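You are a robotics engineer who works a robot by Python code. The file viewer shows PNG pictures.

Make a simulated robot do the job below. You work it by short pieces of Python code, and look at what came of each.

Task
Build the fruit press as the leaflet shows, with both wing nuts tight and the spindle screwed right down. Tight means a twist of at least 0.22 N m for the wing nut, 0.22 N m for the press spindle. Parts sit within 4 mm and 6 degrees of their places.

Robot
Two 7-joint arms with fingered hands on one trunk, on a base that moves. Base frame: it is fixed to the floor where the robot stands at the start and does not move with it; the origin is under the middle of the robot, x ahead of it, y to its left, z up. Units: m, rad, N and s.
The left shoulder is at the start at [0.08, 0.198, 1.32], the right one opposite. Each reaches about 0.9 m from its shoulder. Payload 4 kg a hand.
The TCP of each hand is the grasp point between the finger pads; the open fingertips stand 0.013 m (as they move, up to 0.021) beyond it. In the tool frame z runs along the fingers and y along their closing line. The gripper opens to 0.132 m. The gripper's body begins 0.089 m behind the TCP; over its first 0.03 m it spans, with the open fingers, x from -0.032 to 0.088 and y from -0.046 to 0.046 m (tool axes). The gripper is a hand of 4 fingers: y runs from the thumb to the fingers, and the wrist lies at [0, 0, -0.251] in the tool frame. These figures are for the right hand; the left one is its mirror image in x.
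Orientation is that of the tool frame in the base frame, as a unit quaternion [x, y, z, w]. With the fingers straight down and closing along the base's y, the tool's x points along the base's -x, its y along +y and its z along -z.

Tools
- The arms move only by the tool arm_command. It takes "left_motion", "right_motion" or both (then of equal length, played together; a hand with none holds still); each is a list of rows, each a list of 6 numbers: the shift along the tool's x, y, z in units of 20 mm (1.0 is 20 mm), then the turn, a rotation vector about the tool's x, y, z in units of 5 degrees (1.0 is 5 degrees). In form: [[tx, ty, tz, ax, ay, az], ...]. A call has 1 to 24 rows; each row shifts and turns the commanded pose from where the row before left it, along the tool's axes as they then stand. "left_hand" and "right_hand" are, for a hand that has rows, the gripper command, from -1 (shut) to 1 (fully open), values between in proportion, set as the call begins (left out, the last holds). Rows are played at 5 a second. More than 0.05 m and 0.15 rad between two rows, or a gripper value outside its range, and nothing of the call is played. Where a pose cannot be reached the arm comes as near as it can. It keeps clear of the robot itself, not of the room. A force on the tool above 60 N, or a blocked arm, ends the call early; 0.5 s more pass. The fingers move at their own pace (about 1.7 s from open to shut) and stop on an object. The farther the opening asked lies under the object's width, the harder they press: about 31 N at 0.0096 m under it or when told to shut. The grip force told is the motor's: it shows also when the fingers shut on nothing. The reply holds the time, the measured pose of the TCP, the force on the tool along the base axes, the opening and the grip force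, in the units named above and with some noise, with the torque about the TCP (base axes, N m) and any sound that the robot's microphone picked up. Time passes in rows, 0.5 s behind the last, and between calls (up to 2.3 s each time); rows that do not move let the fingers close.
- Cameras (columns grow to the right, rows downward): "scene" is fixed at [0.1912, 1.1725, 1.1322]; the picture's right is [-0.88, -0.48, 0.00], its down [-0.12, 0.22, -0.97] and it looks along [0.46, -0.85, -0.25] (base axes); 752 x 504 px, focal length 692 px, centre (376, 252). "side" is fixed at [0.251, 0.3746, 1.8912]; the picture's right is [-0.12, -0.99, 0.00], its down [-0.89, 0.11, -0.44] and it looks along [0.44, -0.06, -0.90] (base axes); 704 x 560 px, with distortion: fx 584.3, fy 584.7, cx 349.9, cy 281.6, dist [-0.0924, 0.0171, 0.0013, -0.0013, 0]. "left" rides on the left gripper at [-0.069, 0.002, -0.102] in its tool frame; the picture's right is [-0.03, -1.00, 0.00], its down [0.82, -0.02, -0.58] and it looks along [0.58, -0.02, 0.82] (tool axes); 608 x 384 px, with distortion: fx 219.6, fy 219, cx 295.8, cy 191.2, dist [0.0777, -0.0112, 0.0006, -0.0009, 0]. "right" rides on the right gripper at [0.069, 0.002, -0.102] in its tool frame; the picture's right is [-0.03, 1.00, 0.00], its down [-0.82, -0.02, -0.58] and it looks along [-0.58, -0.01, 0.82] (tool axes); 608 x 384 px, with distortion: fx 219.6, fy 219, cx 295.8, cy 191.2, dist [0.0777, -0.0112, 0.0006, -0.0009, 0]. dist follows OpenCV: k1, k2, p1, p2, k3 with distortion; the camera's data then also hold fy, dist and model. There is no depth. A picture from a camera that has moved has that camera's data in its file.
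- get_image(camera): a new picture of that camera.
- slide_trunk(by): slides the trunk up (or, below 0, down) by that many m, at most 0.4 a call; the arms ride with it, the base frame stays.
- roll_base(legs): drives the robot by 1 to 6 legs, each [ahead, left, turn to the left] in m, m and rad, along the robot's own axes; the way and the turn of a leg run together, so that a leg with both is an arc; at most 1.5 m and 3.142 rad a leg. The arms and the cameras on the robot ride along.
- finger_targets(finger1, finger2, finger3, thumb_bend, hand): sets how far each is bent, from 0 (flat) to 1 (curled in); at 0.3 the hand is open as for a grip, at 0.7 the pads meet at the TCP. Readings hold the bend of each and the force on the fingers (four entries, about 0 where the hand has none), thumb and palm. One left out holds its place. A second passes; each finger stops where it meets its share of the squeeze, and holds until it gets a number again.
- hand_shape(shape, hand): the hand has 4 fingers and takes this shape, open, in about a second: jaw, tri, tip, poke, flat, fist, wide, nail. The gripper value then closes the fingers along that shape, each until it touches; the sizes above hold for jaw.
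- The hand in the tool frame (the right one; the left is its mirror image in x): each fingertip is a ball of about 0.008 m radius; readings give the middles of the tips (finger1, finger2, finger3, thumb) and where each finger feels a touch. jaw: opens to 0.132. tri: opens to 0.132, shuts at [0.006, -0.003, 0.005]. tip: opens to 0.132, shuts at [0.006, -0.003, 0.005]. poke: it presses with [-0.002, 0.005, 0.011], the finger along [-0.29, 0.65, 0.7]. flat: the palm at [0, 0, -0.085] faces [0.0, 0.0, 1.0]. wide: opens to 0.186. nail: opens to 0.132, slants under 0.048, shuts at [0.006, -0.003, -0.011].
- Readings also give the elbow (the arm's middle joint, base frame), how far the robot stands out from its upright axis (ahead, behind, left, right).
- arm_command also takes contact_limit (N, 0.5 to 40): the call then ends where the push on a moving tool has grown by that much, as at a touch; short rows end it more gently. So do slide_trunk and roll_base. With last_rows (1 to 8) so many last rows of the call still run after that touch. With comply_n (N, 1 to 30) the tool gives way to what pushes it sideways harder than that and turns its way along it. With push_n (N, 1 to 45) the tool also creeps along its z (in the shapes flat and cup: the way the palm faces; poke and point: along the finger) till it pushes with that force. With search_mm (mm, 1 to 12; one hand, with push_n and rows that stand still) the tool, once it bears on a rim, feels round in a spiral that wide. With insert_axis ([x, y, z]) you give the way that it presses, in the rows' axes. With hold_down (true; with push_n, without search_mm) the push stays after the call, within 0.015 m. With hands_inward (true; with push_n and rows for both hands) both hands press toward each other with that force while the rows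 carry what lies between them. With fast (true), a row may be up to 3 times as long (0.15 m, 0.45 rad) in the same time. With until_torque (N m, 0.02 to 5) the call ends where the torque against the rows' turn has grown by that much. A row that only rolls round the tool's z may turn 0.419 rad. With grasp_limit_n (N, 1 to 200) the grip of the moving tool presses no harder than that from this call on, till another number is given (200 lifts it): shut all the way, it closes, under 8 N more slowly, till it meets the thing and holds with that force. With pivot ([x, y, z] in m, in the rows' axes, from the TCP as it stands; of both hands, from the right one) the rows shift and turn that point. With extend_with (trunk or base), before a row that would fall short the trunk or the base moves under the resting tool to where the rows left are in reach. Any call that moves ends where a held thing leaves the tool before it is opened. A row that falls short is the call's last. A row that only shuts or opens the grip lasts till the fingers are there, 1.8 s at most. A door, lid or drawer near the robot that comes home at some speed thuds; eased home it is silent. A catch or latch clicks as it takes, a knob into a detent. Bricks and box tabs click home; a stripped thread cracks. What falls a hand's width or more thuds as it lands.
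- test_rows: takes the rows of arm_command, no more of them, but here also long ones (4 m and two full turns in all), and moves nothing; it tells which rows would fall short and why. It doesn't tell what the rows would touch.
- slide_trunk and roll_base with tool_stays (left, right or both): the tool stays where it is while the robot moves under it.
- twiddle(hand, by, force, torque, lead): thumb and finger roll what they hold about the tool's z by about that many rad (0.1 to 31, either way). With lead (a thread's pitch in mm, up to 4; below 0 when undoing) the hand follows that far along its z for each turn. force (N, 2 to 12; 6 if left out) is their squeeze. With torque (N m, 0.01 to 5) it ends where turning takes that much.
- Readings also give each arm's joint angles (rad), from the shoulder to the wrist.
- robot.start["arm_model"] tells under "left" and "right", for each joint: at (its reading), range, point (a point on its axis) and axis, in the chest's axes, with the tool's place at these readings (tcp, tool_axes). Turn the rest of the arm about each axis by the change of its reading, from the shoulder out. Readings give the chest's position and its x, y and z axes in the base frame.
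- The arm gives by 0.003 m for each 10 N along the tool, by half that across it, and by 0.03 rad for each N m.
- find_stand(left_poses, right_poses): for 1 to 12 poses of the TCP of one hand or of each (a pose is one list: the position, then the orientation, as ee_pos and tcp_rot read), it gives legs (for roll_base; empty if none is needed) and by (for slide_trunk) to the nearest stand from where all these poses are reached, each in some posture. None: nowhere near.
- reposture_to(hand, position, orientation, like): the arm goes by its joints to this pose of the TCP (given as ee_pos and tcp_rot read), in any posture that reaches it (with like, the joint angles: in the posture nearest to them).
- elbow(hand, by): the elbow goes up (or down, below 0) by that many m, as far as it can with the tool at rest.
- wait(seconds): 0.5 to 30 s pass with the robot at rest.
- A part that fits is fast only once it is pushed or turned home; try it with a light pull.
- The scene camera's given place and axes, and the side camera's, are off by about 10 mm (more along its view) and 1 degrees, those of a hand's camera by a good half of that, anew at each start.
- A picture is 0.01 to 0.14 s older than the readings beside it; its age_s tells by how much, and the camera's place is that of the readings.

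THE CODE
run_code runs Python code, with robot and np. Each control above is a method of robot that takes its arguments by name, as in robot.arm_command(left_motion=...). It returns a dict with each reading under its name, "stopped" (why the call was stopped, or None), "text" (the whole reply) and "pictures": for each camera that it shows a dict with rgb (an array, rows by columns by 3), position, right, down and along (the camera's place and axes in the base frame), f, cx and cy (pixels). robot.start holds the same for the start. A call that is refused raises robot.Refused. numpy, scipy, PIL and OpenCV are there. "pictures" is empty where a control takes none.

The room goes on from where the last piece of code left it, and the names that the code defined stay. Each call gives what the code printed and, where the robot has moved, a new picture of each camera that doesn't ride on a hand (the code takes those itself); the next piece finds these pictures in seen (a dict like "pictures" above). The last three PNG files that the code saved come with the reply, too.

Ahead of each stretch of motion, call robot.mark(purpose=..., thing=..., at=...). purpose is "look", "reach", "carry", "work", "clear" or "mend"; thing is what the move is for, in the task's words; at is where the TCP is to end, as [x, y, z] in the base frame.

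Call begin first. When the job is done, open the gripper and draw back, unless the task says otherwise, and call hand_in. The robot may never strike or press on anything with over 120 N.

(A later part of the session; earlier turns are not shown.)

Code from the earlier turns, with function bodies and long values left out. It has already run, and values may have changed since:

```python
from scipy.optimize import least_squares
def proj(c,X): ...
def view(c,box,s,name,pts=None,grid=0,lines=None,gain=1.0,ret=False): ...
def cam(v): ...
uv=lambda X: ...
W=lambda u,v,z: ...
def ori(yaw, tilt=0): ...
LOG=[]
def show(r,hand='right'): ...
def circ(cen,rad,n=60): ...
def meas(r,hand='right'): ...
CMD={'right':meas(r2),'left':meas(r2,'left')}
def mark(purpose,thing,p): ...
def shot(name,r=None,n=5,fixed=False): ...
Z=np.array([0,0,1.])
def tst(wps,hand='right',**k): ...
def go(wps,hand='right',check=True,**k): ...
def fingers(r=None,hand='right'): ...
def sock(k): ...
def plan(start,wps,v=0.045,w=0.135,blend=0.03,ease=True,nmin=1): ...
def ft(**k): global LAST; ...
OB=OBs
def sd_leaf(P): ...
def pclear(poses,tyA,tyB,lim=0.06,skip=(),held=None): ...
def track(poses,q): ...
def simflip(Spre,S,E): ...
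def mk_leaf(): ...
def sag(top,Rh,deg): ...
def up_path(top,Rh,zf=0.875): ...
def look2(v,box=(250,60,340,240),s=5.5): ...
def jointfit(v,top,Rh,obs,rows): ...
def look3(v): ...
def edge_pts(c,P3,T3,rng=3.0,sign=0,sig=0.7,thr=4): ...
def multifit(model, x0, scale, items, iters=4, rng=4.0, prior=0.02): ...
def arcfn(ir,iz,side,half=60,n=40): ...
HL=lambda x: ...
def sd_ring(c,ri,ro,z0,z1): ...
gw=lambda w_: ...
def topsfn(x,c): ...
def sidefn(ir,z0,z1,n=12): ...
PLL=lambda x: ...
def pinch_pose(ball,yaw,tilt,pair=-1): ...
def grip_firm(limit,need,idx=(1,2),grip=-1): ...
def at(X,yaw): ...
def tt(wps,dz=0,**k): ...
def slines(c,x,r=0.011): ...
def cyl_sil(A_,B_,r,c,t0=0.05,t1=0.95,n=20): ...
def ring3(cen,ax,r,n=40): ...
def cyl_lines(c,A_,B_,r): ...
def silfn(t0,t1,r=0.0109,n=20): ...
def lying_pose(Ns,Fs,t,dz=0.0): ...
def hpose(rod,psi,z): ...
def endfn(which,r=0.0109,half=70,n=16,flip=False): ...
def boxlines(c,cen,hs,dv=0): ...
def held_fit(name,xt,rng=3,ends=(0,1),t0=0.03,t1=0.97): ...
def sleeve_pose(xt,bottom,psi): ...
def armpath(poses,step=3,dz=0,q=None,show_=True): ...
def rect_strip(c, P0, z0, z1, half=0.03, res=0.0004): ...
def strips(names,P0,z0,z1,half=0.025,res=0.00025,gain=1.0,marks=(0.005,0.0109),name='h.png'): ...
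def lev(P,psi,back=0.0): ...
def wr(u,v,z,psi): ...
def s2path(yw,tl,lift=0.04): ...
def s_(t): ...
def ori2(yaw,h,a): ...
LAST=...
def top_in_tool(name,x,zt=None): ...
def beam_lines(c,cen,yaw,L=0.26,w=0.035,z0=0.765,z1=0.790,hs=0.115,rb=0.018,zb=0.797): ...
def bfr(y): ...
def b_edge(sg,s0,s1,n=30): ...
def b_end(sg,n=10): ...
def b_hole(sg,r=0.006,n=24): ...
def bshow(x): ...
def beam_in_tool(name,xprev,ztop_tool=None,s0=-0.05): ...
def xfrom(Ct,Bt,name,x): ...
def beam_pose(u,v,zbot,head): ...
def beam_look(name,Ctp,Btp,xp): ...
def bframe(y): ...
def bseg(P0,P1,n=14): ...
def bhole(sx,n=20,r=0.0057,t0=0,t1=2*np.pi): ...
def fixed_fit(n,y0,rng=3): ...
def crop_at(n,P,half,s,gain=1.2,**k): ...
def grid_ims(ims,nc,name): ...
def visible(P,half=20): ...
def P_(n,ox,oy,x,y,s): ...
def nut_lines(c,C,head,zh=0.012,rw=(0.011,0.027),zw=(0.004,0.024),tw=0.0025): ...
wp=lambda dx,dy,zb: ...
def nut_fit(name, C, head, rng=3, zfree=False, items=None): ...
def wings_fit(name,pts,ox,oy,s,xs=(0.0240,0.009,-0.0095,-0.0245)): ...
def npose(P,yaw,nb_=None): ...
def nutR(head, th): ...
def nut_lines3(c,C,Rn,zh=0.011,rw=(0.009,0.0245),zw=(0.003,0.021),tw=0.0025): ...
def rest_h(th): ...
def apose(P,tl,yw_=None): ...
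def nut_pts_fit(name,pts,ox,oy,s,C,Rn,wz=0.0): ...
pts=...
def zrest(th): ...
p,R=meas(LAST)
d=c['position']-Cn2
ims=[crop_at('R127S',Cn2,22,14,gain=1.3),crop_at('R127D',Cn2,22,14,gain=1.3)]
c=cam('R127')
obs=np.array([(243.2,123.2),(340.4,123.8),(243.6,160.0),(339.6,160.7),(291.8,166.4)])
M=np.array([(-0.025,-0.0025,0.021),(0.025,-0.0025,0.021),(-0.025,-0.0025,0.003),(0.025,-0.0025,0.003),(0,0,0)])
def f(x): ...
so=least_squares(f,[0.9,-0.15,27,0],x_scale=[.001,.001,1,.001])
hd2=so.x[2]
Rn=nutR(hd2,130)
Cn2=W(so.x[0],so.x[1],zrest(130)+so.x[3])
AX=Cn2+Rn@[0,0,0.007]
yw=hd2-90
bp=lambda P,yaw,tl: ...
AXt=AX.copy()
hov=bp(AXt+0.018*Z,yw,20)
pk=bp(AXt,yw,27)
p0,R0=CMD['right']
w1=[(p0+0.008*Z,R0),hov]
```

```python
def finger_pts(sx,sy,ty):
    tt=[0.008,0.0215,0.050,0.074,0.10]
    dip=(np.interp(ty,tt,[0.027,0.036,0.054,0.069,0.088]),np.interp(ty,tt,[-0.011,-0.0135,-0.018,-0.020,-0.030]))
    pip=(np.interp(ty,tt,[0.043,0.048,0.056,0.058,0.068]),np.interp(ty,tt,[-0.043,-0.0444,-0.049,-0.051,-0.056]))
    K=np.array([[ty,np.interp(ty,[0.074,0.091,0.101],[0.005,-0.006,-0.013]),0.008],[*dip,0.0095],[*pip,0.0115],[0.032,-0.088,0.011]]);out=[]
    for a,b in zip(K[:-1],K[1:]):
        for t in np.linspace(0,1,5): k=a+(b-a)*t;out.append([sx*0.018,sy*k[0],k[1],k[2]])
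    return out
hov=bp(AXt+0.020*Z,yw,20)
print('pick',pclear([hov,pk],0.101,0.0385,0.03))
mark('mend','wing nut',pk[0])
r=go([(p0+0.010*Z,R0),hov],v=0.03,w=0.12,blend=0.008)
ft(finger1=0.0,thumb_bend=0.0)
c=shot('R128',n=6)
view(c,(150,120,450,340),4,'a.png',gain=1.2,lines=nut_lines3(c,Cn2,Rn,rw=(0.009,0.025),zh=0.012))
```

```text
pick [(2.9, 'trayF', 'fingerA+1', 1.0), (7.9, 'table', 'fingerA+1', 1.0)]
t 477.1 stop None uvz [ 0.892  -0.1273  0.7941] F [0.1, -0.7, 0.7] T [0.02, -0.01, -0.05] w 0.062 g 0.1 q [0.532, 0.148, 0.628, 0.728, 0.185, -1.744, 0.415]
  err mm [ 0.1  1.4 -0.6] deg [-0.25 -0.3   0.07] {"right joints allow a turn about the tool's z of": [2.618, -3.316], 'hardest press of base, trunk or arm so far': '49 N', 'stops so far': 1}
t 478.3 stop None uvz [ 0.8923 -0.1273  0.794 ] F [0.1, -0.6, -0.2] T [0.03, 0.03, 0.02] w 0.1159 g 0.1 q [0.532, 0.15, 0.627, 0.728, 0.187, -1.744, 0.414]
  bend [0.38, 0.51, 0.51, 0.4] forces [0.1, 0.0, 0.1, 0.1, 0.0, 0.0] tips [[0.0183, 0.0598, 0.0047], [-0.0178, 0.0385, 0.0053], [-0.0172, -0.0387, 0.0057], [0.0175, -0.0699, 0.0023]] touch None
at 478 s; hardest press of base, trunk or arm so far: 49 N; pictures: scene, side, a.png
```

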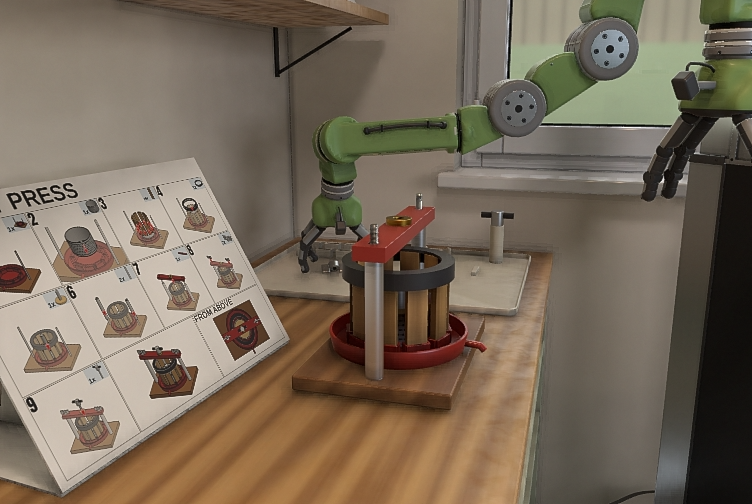

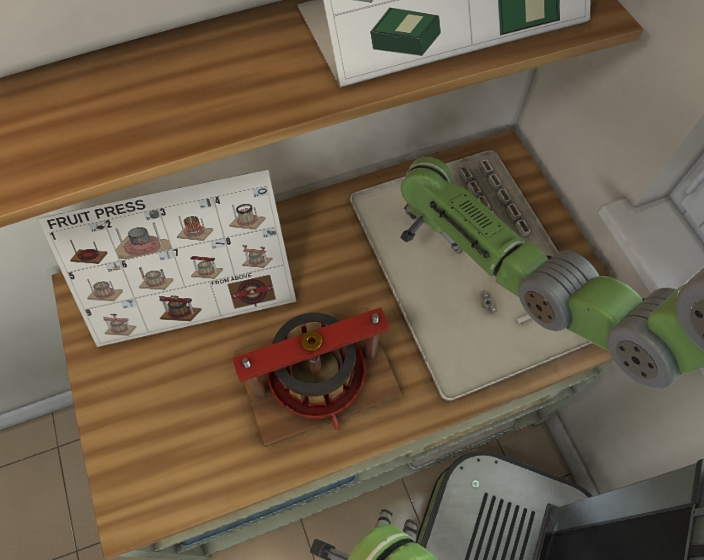

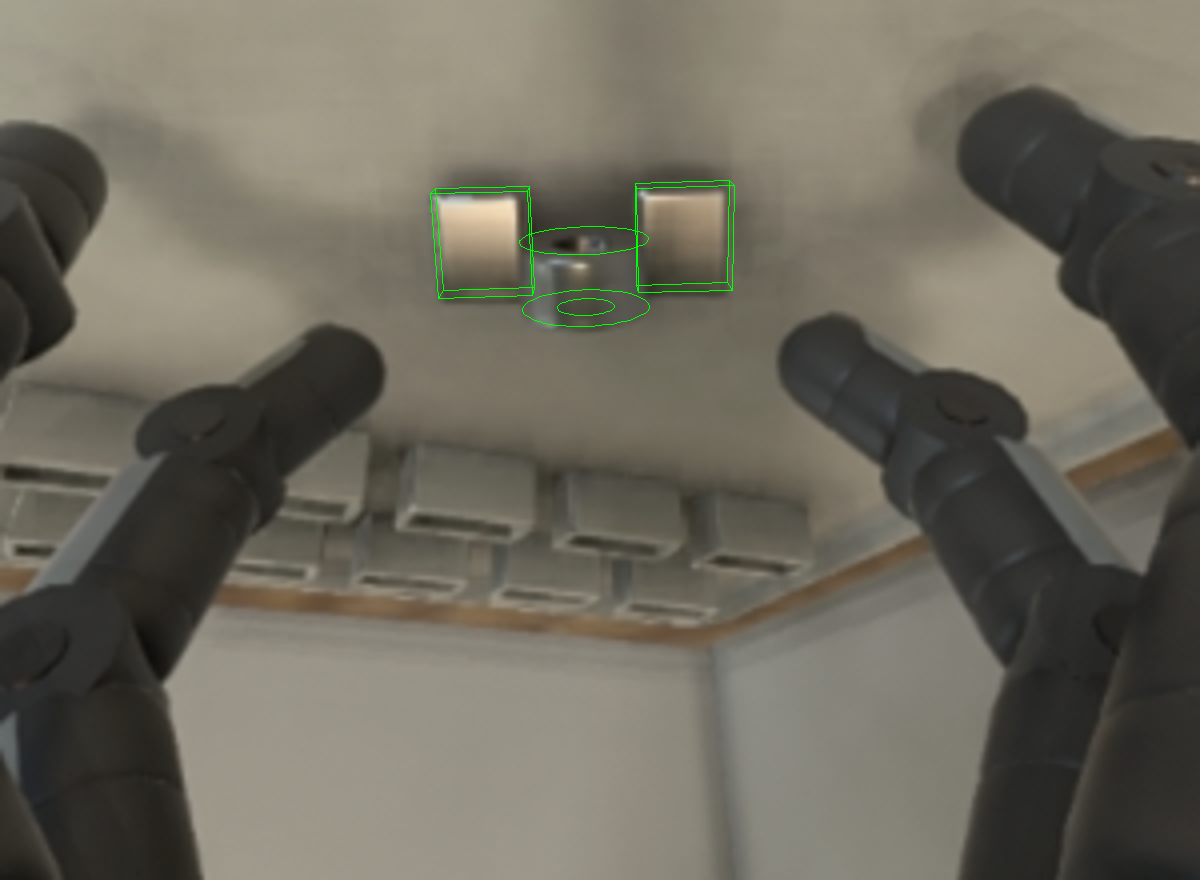

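```python
r=robot.get_image(camera='right');print(r['text'][:1500])
print(LAST['text'][:2500])
```

```text
taken
t: 478.3
left_ee_pos: [0.2331, 0.3266, 1.006]
left_tcp_rot: [-0.502, 0.865, 0.0, -0.001]
left_force: [0.0, 0.6, 1.3]
left_mean force: [-0.05, -0.01, 0.06]
left_wrist_torque: [0.03, 0.01, 0.01]
left_width: 0.1319
left_finger_force: 0.1
left_shape: jaw
left_bend: [0.3, 0.3, 0.3, 0.3]
left_finger forces: [0.1, 0.1, 0.1, 0.0, 0.0, 0.0]
left_fingertips: [[-0.0188, 0.0744, 0.0053], [0.0185, 0.0745, 0.004], [0.0177, -0.0738, 0.0055], [-0.0182, -0.0735, 0.0051]]
left_joint angles: [-0.052, -1.065, 1.644, 1.48, 1.848, 2.859, -2.812]
left_elbow: [0.0759, 0.0828, 1.1498]
right_ee_pos: [0.8981, 0.0759, 0.794]
right_tcp_rot: [0.426, 0.888, -0.074, 0.159]
right_force: [0.1, -0.6, -0.2]
right_mean force: [-0.16, -0.1, -0.09]
right_wrist_torque: [0.03, 0.03, 0.02]
right_width: 0.1159
right_finger_force: 0.1
right_shape: fingers
right_bend: [0.38, 0.51, 0.51, 0.4]
right_finger forces: [0.1, 0.0, 0.1, 0.1, 0.0, 0.0]
right_fingertips: [[0.0183, 0.0598, 0.0047], [-0.0178, 0.0385, 0.0053], [-0.0172, -0.0387, 0.0057], [0.0175, -0.0699, 0.0023]]
right_joint angles: [0.532, 0.15, 0.627, 0.728, 0.187, -1.744, 0.414]
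right_elbow: [0.5797, -0.0085, 1.0875]
trunk travel left (down, up): [-0.757, 0.083]
robot x, y, heading: [0.2229, -0.0629, 1.053]
stands out: [0.542, 0.275, 0.275, 0.563]
chest position: [0.2241, -0.0605, 1.3477]
chest axes: [[0.4965, 0.868, -0.0015], [-0.868, 0.4965, 0.0007], [0.0013, 0.0009, 1.0]]
hardest press of base, trunk or arm so far: 49 N
stops so far: 1
at 478 s; hardest press of base, trunk or arm so far: 49 N; pictures: none, as the robot has not moved
```

```python
r=robot.wait(seconds=2.0);LAST=r;LOG.append(r);show(r);fingers()
c=shot('R129',n=8)
view(c,(245,155,345,215),12,'a.png',gain=1.4,grid=5)
view(c,(245,155,345,215),12,'b.png',gain=1.4,lines=nut_lines3(c,Cn2,Rn,rw=(0.009,0.025),zh=0.012))
```

```text
t 480.3 stop None uvz [ 0.8923 -0.1272  0.794 ] F [-0.2, 0.0, -0.4] T [0.03, 0.03, 0.0] w 0.1693 g 0.2 q [0.532, 0.15, 0.627, 0.728, 0.187, -1.744, 0.414]
  bend [0.14, 0.51, 0.51, 0.3] forces [0.1, 0.0, 0.0, 0.0, 0.0, 0.1] tips [[0.018, 0.0904, -0.0042], [-0.0178, 0.0385, 0.0053], [-0.0172, -0.0387, 0.0057], [0.0179, -0.0928, -0.0051]] touch None
at 480 s; hardest press of base, trunk or arm so far: 49 N; pictures: scene, side, a.png, b.png
```

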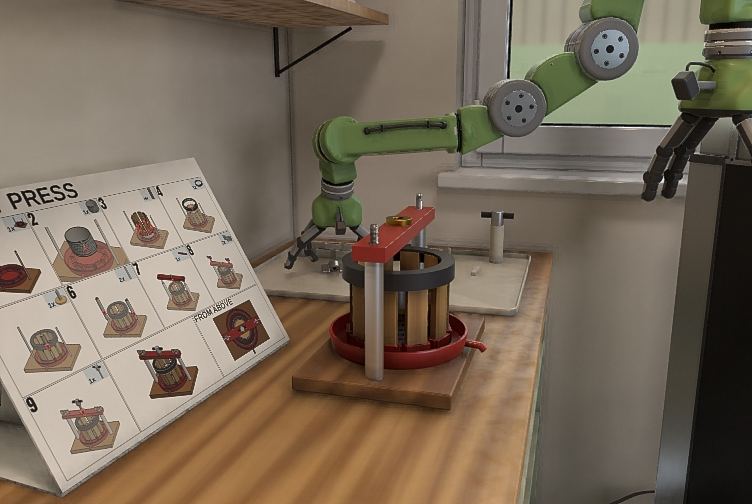

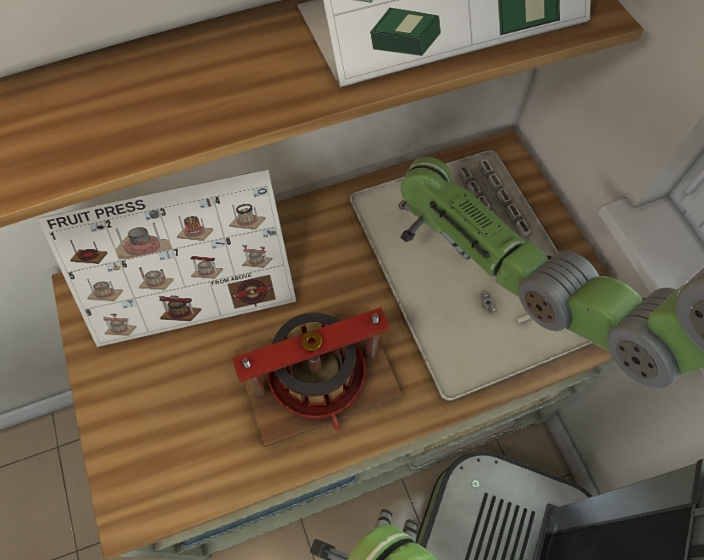

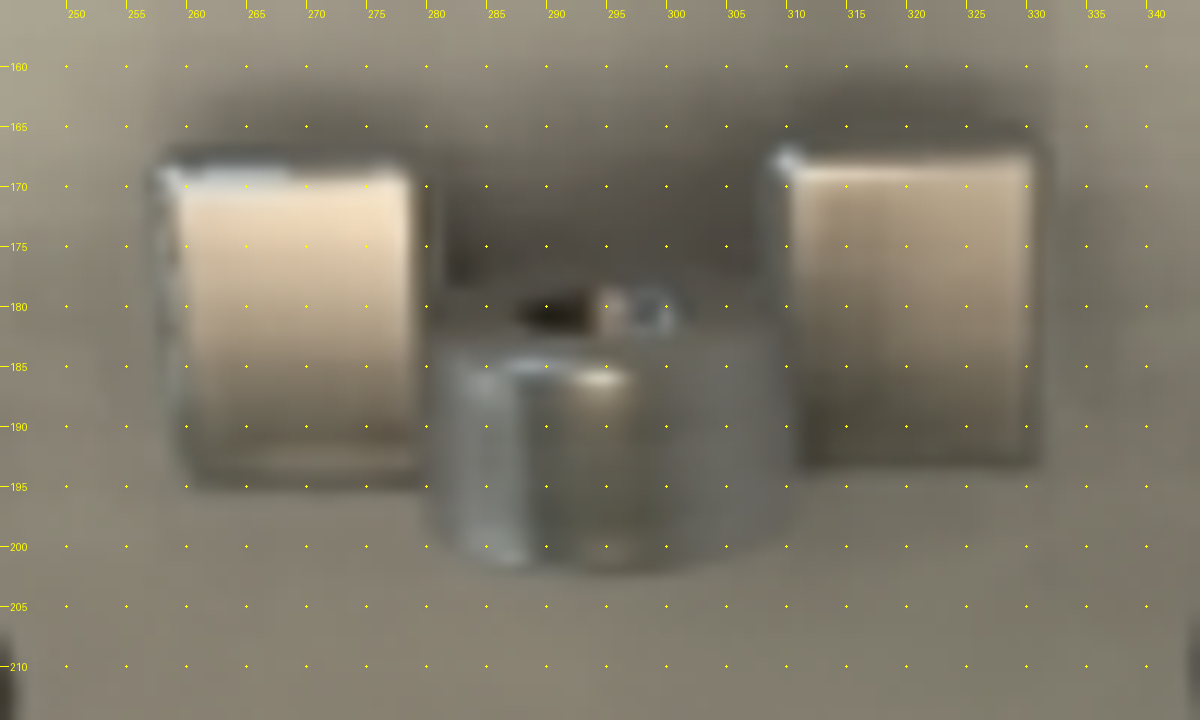

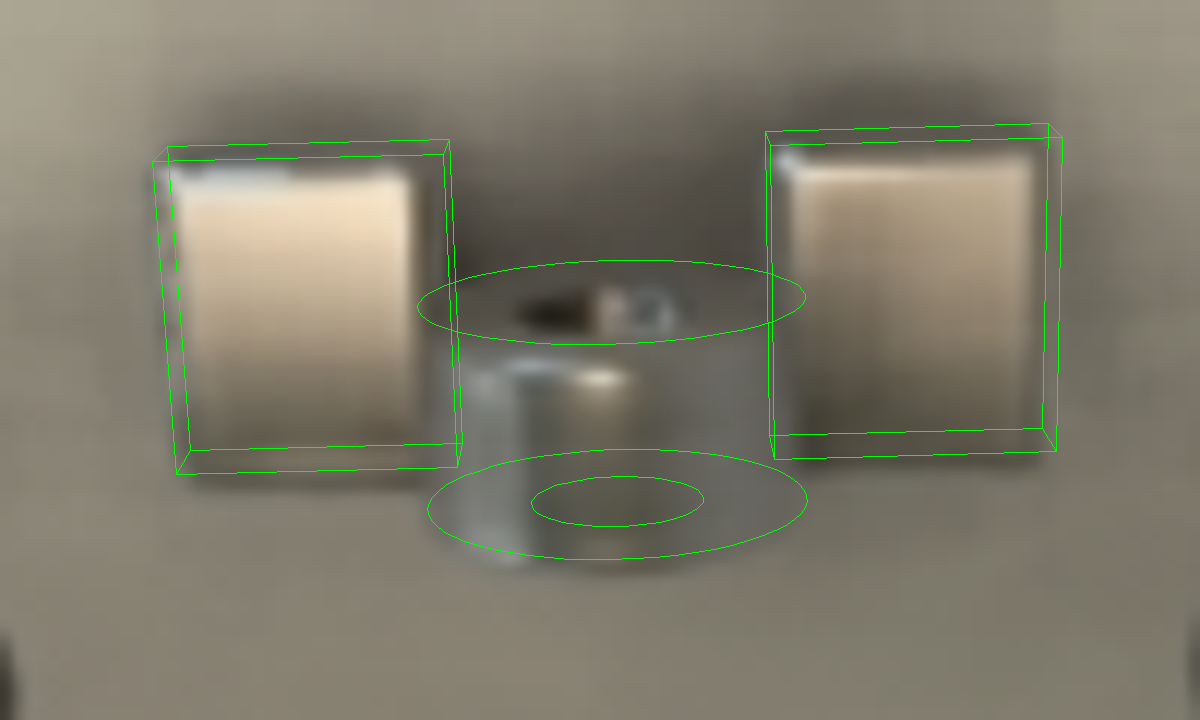

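```python
AXt=W(0.9001,-0.1458,0.7764)
pk=bp(AXt+W(0,-0.0007,0.0003),yw,26)
r=go([pk],v=0.012,w=0.04,contact_limit=3,nmin=5);fingers()
p,R=meas(r);T_=[p+R@np.array(t) for t in r['right_fingertips']]
print([uv(t).round(4) for t in T_]);print('B balls in nut frame',[((t-Cn2-0.0007*Z)@Rn).round(4) for t in T_[1:3]])
c=shot('R130',n=6)
view(c,(200,150,400,290),6,'a.png',gain=1.3,lines=nut_lines3(c,Cn2+0.0007*Z,Rn,rw=(0.009,0.025),zh=0.012),pts=proj(c,np.array(T_[1:3])))
```

```text
t 482.0 stop None uvz [ 0.8933 -0.1277  0.7732] F [-0.3, -0.5, -0.1] T [0.01, -0.03, -0.01] w 0.191 g 0.0 q [0.483, 0.194, 0.539, 0.682, 0.035, -1.649, 0.471]
  err mm [ 1.2  2.3 -0.1] deg [ 0.12 -0.28 -0.08] {"right joints allow a turn about the tool's z of": [2.443, -3.491], 'hardest press of base, trunk or arm so far': '49 N', 'stops so far': 1}
  bend [0.01, 0.51, 0.51, 0.12] forces [0.1, 0.1, 0.1, 0.0, 0.1, 0.1] tips [[0.0178, 0.1032, -0.0126], [-0.0178, 0.0385, 0.0053], [-0.0172, -0.0387, 0.0057], [0.0181, -0.103, -0.0133]] touch None
[array([ 0.9768, -0.0635,  0.7773]), array([ 0.9359, -0.1275,  0.7764]), array([ 0.8662, -0.1607,  0.7754]), array([ 0.7909, -0.1526,  0.7767])]
B balls in nut frame [array([ 0.0402, -0.0007,  0.007 ]), array([-0.037 , -0.0002,  0.0081])]
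at 482 s; hardest press of base, trunk or arm so far: 49 N; pictures: scene, side, a.png
```

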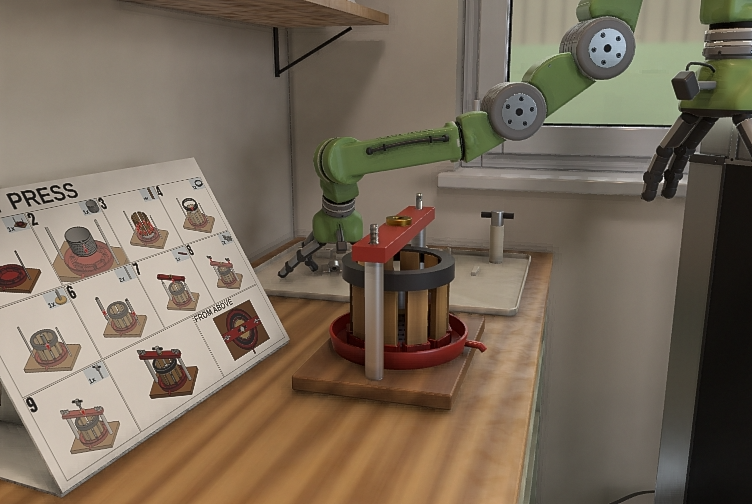

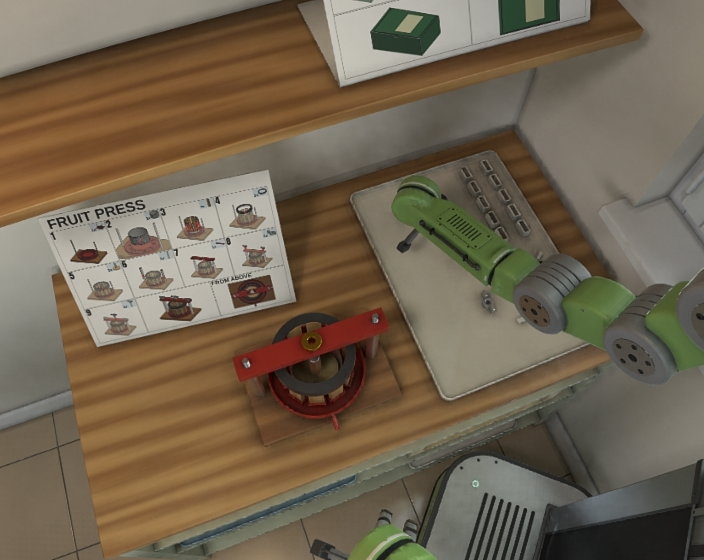

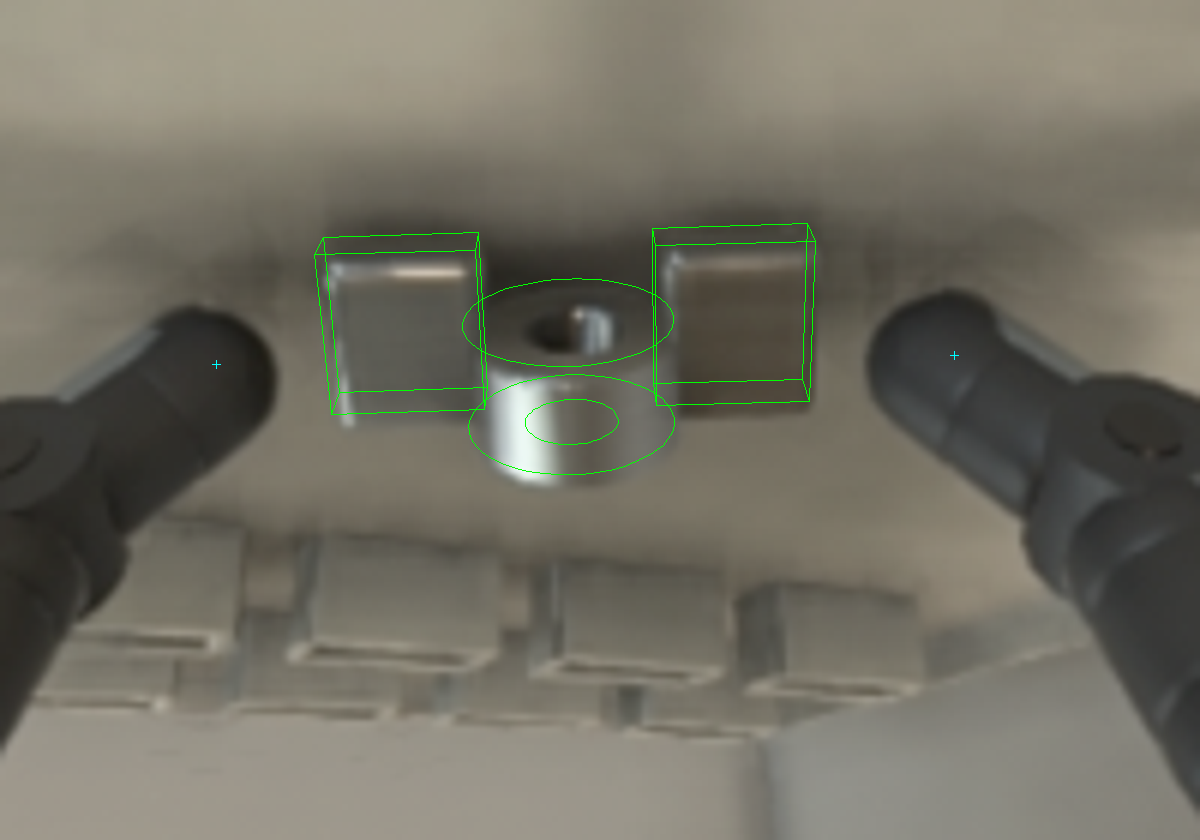

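```python
r=ft(finger2=0.7,finger3=0.7)
if min(r['right_finger forces'][1:3])<3:
    r=robot.wait(seconds=0.8);LAST=r;LOG.append(r);show(r);fingers()
p,R=meas(r);T_=[p+R@np.array(t) for t in r['right_fingertips']]
c=shot('R131',n=6)
view(c,(200,150,400,290),6,'a.png',gain=1.3,lines=nut_lines3(c,Cn2+0.0007*Z,Rn,rw=(0.009,0.025),zh=0.012),pts=proj(c,np.array(T_[1:3])))
```

```text
t 483.3 stop None uvz [ 0.8927 -0.1268  0.7744] F [-0.3, 0.6, 1.7] T [-0.12, 0.03, 0.0] w 0.1941 g 2.8 q [0.482, 0.195, 0.541, 0.682, 0.037, -1.655, 0.473]
  bend [0.0, 0.55, 0.54, 0.12] forces [0.1, 1.4, 3.6, 0.0, 0.1, 0.0] tips [[0.0178, 0.1063, -0.0152], [-0.018, 0.0306, 0.0074], [-0.0184, -0.0315, 0.0085], [0.0177, -0.1029, -0.0122]] touch [None, [-0.0183, 0.0233, 0.0083], [-0.0151, -0.0305, 0.015], None]
t 484.1 stop None uvz [ 0.8928 -0.1268  0.7743] F [0.0, 0.9, 2.6] T [-0.1, 0.04, -0.03] w 0.1941 g 2.8 q [0.482, 0.195, 0.539, 0.681, 0.037, -1.655, 0.473]
  bend [0.0, 0.55, 0.54, 0.12] forces [0.1, 1.6, 3.8, 0.0, 0.1, 0.0] tips [[0.0178, 0.1063, -0.0152], [-0.018, 0.0306, 0.0074], [-0.0184, -0.0315, 0.0085], [0.0177, -0.1029, -0.0122]] touch [None, [-0.0178, 0.0238, 0.0072], [-0.0154, -0.0311, 0.015], None]
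at 484 s; hardest press of base, trunk or arm so far: 49 N; pictures: scene, side, a.png
```

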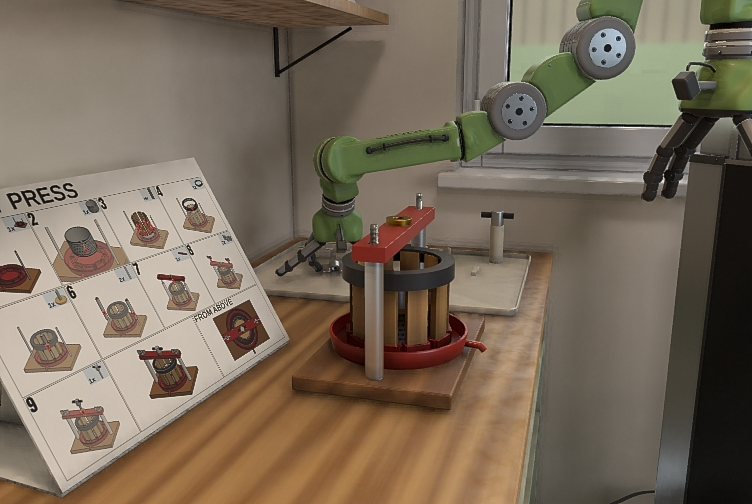

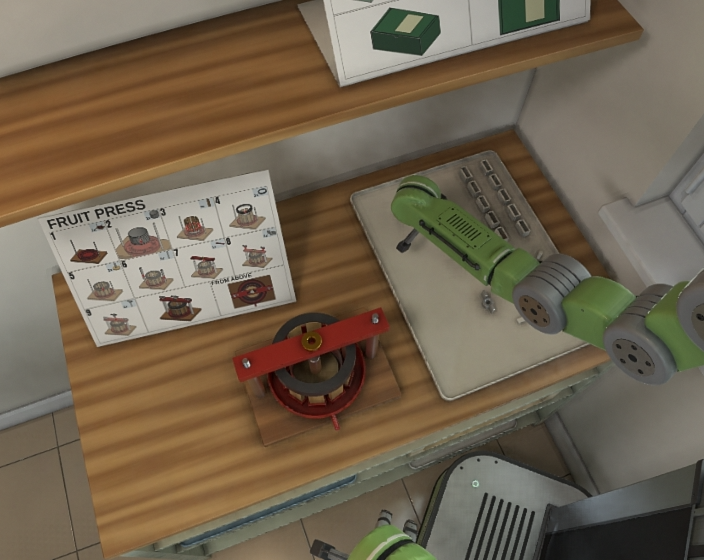

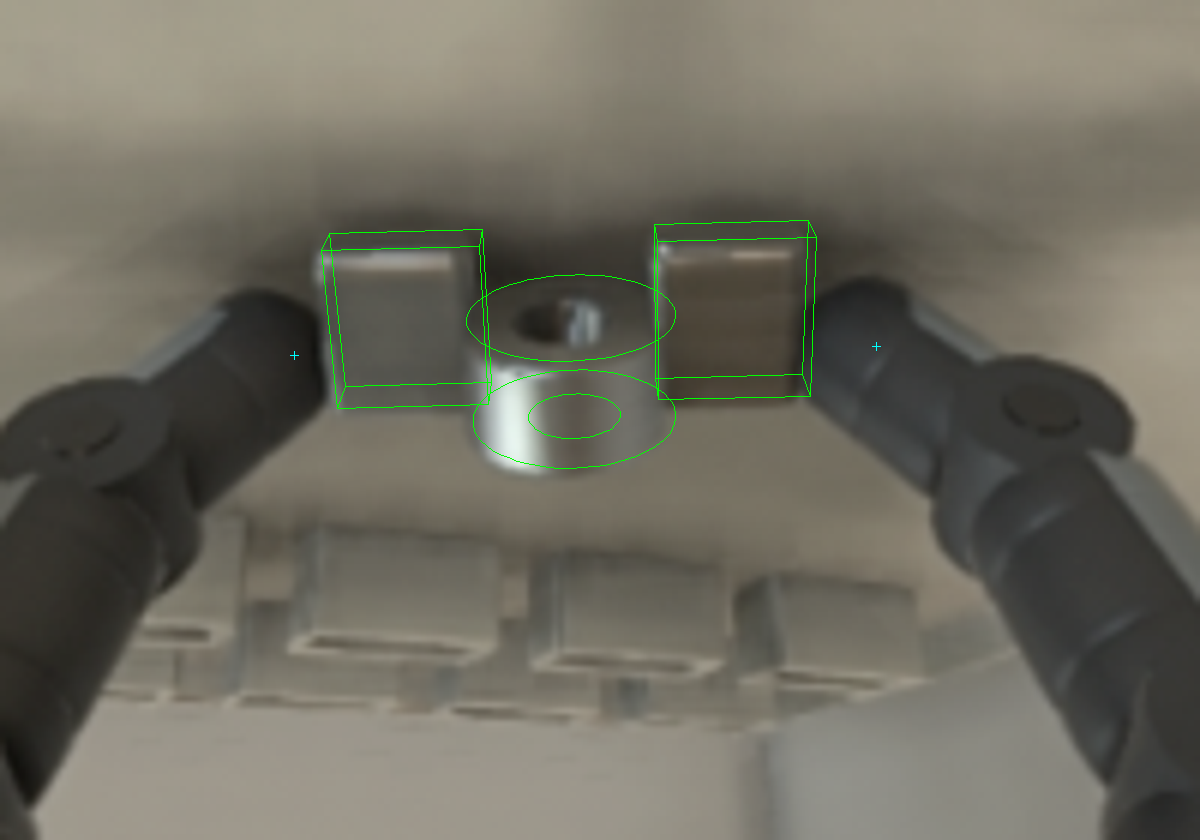

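```python
view(c,(240,175,350,240),12,'a.png',gain=1.7,grid=5)
print([uv(t).round(4) for t in T_]);print('B balls in nut frame',[((t-Cn2-0.0007*Z)@Rn).round(4) for t in T_[1:3]])
print(uv(p+R@np.array(r['right_touch'][2])), r['right_mean force'])
```

```text
[array([ 0.9787, -0.0602,  0.7804]), array([ 0.9288, -0.131 ,  0.7757]), array([ 0.8732, -0.1587,  0.7747]), array([ 0.7909, -0.1523,  0.7772])]
B balls in nut frame [array([ 0.0322, -0.0001,  0.0075]), array([-0.0299,  0.0012,  0.0076])]
[ 0.8737 -0.1587  0.7676] [-0.4, 0.51, 2.81]
at 484 s; hardest press of base, trunk or arm so far: 49 N; pictures: a.png
```

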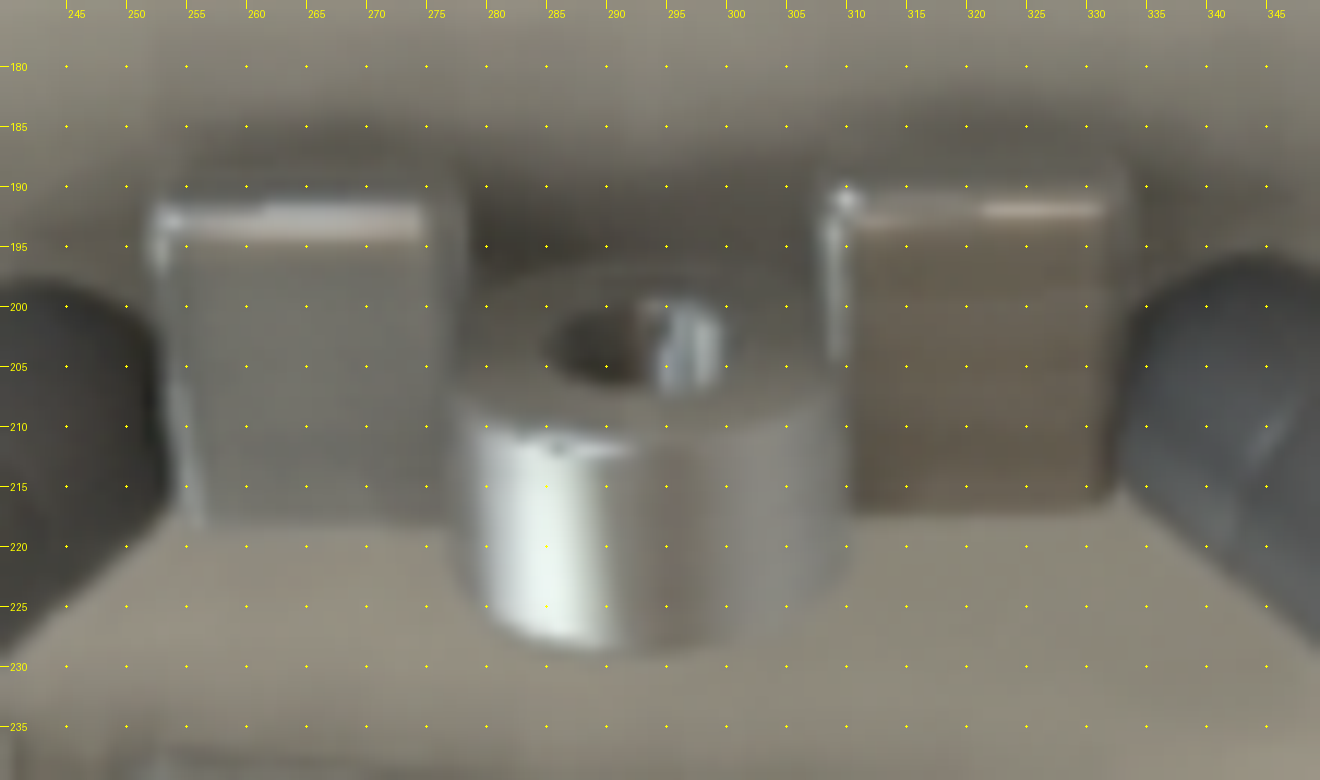

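```python
bl=np.array([-0.018,0,0.008])
bp=lambda P,yaw,tl:(P-ori(yaw,tl)@bl,ori(yaw,tl))
p0,R0=CMD['right'];B0=p0+R0@bl;print(uv(B0))
S=W(0.875,-0.075,0.7785)
mark('mend','wing nut',bp(S,-142,-71)[0])
r=go([bp(B0+0.005*Z,yw,24),bp(B0+0.008*Z,yw,14)],v=0.008,w=0.08,hold=2,blend=0.002);fingers()
p,R=meas(r);T_=[p+R@np.array(t) for t in r['right_fingertips']]
c=shot('R132',n=6)
view(c,(200,150,400,290),6,'a.png',gain=1.3,pts=proj(c,np.array(T_[1:3])))
```

```text
[ 0.9007 -0.1477  0.774 ]
t 485.7 stop None uvz [ 0.8926 -0.1283  0.7847] F [1.2, -0.3, 0.0] T [0.02, -0.01, 0.01] w 0.1942 g 1.5 q [0.586, 0.176, 0.618, 0.693, 0.284, -1.723, 0.344]
  err mm [ 0.3  2.  -0.7] deg [-0.09 -0.24 -0.  ] {'right_mean force': [-0.21, 0.02, -0.42], "right joints allow a turn about the tool's z of": [2.618, -3.316], 'hardest press of base, trunk or arm so far': '49 N', 'stops so far': 1}
  bend [0.0, 0.55, 0.54, 0.12] forces [0.1, 1.4, 1.3, 0.0, 0.0, 0.0] tips [[0.0176, 0.1078, -0.0159], [-0.018, 0.0306, 0.0074], [-0.0186, -0.0326, 0.0085], [0.0177, -0.1029, -0.0122]] touch [None, [-0.0183, 0.0236, 0.0075], [-0.0178, -0.0264, 0.0094], None]
at 486 s; hardest press of base, trunk or arm so far: 49 N; pictures: scene, side, a.png
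```

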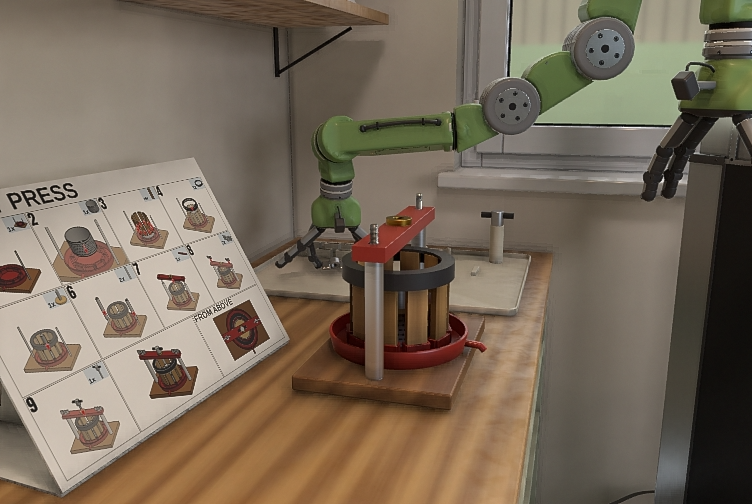

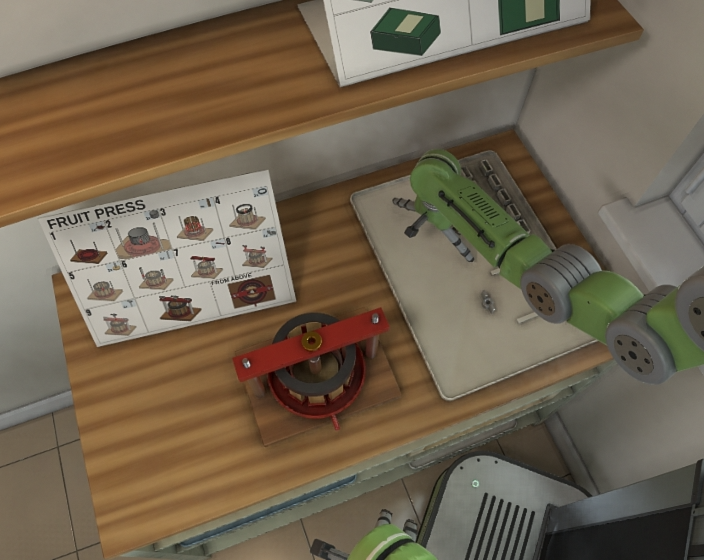

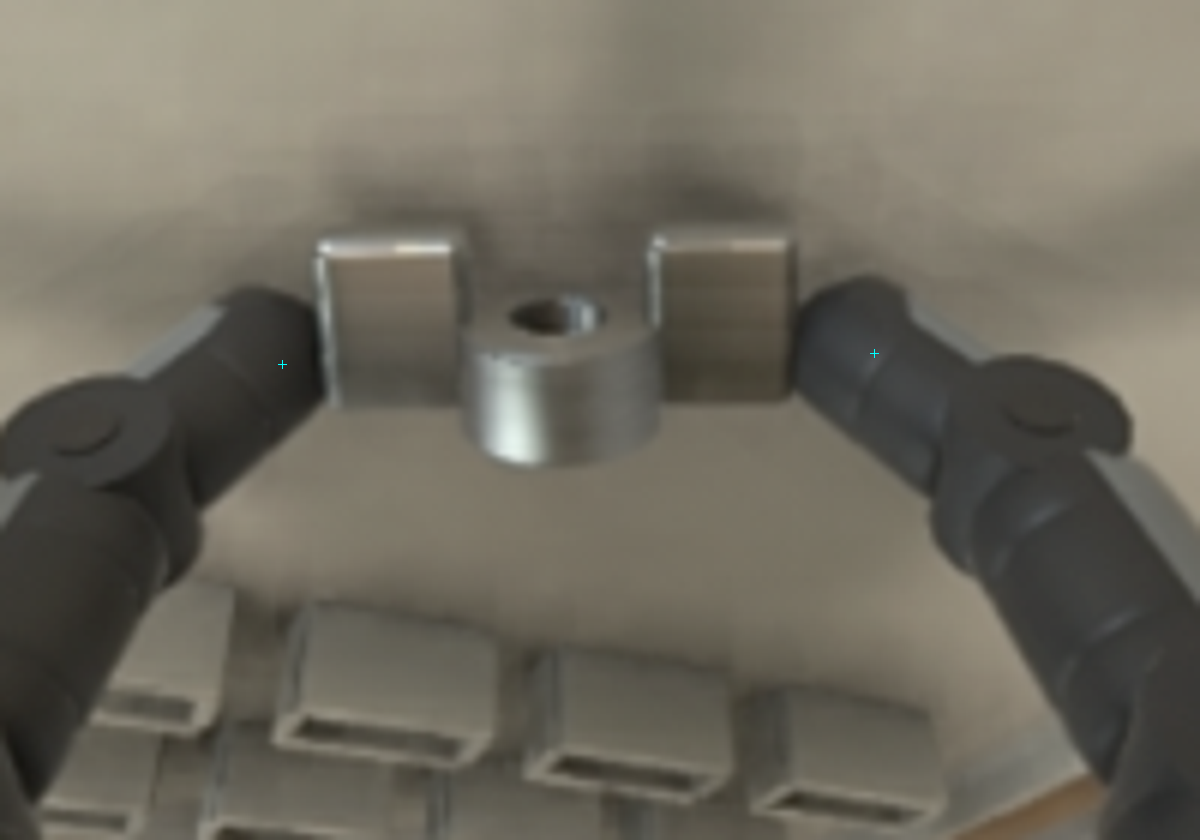

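```python
r=ft(finger2=0.7,finger3=0.7)
c=shot('R133',n=6)
view(c,(200,150,400,290),6,'a.png',gain=1.3)
```

```text
t 486.6 stop None uvz [ 0.8925 -0.1282  0.7846] F [0.0, -0.8, -0.2] T [0.01, 0.0, 0.0] w 0.1941 g 2.5 q [0.586, 0.176, 0.616, 0.693, 0.284, -1.723, 0.344]
  bend [0.0, 0.56, 0.54, 0.12] forces [0.0, 2.8, 2.8, 0.1, 0.1, 0.0] tips [[0.0176, 0.1078, -0.0159], [-0.0182, 0.0291, 0.0075], [-0.0181, -0.0333, 0.0088], [0.0177, -0.1029, -0.0122]] touch [None, [-0.0181, 0.0238, 0.0082], [-0.0178, -0.0256, 0.0085], None]
at 487 s; hardest press of base, trunk or arm so far: 49 N; pictures: scene, side, a.png
```

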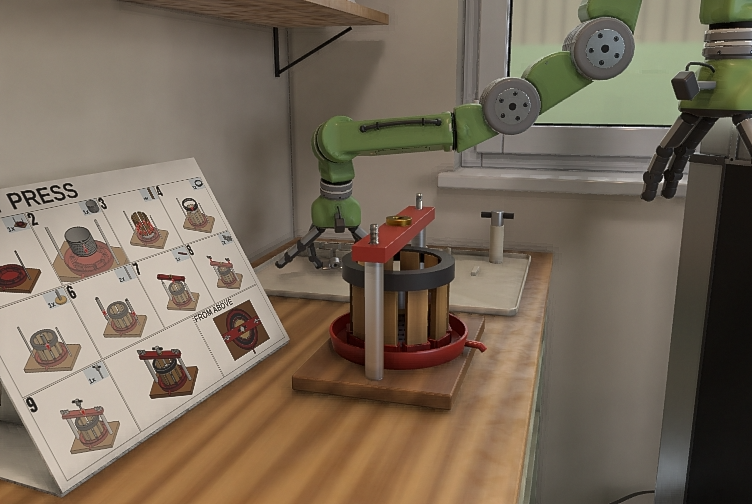

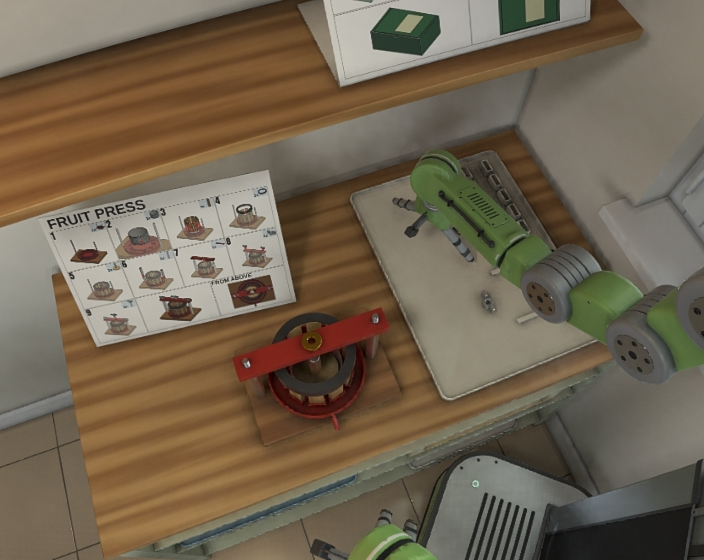

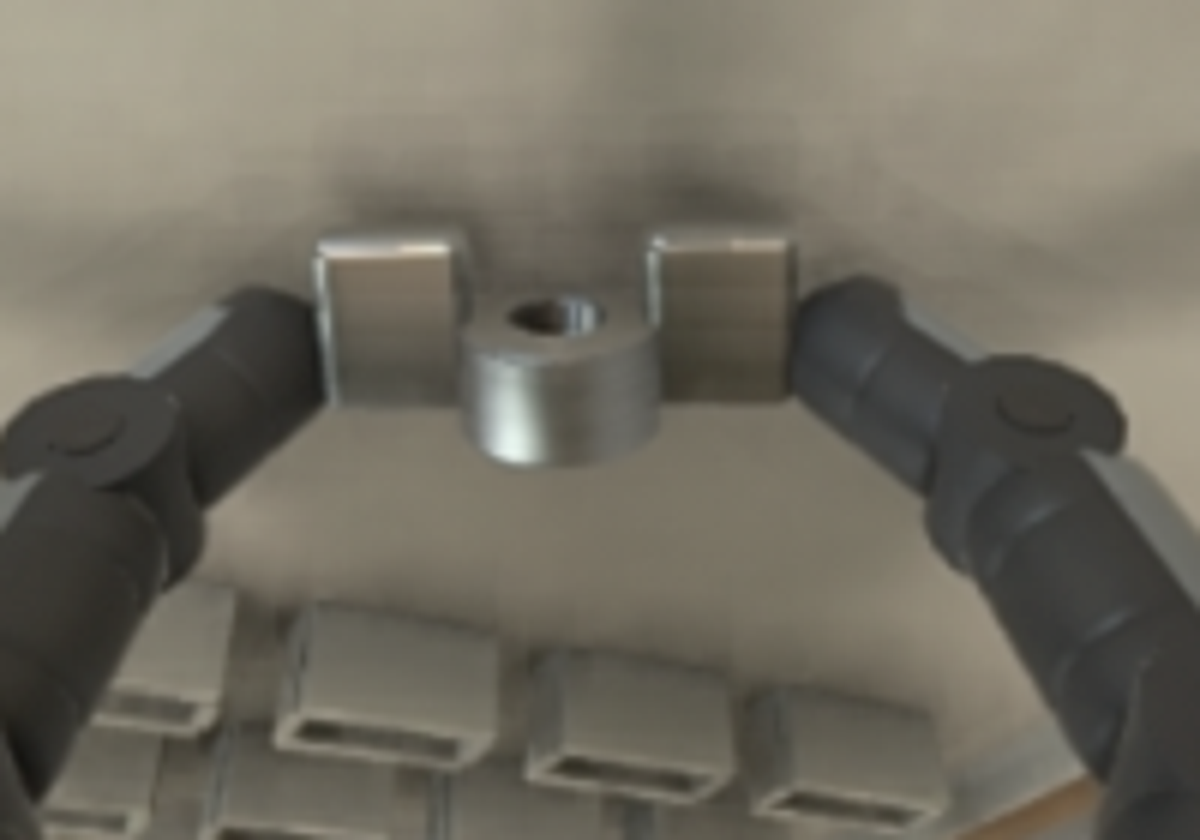

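```python
p0,R0=CMD['right'];B1=p0+R0@bl
S=W(0.875,-0.072,0.7795);ye=-142;te=-76
mid=[bp(B1+(S-B1)*t+Z*h,yw+(ye-yw)*ty,14+(te-14)*tt_) for t,h,ty,tt_ in ((0.3,0.008,0.35,0.25),(0.65,0.012,0.7,0.55))]+[bp(S+0.012*Z,ye,te+3)]
ps=plan(CMD['right'],mid,v=0.04,w=0.12)
print(len(ps),tst(mid+[bp(S,ye,te)],v=0.06,w=0.2),pclear(ps+[bp(S-0.003*Z,ye,te)],0.103,0.031,0.04))
armpath(ps+[bp(S-0.003*Z,ye,te)],step=4)
```

```text
21 None [(4.2, 'trayF', 'fingerB+1', 1.0), (9.2, 'table', 'fingerB+1', 1.0), (29.2, 'nut1', 'flange', 1.0), (36.8, 'trayL', 'fingerA-1', 1.0), (38.4, 'spindle', 'wrist', 1.0)]
0 [ 0.892 -0.129  0.786] q [ 0.6   0.18  0.63  0.69  0.32 -1.74  0.36] e 0.0002 elb [ 0.57 -0.15  1.09] w [ 0.87 -0.08  1.03] [(139, 'trayF'), (144, 'table')]
4 [ 0.893 -0.114  0.796] q [ 0.7   0.21  0.67  0.62  0.6  -1.79  0.57] e 0.0 elb [ 0.59 -0.16  1.1 ] w [ 0.89 -0.13  1.05] [(139, 'shelf'), (150, 'wallB')]
8 [ 0.891 -0.1    0.804] q [ 0.82  0.06  0.76  0.69  0.86 -1.69  0.71] e 0.0 elb [ 0.56 -0.18  1.09] w [ 0.86 -0.18  1.04] [(148, 'hA4'), (149, 'hA3')]
12 [ 0.886 -0.088  0.809] q [ 0.92 -0.17  0.79  0.86  1.07 -1.42  0.69] e 0.0 elb [ 0.5  -0.19  1.07] w [ 0.8  -0.22  1.  ] [(113, 'spindle'), (116, 'hA4')]
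16 [ 0.878 -0.078  0.811] q [ 0.97 -0.33  0.64  1.01  1.42 -1.02  0.31] e 0.0 elb [ 0.43 -0.19  1.04] w [ 0.72 -0.23  0.93] [(50, 'spindle'), (64, 'nut1')]
20 [ 0.873 -0.073  0.811] q [ 0.95 -0.32  0.48  1.04  1.76 -0.87  0.  ] e 0.0 elb [ 0.41 -0.19  1.03] w [ 0.68 -0.22  0.88] [(26, 'nut1'), (30, 'spindle')]
21 [ 0.872 -0.074  0.796] q [ 0.97 -0.23  0.37  0.98  1.92 -0.91 -0.16] e 0.0 elb [ 0.42 -0.19  1.02] w [ 0.68 -0.22  0.86] [(4, 'nut1'), (15, 'trayF')]
at 487 s; hardest press of base, trunk or arm so far: 49 N; pictures: scene, side
```

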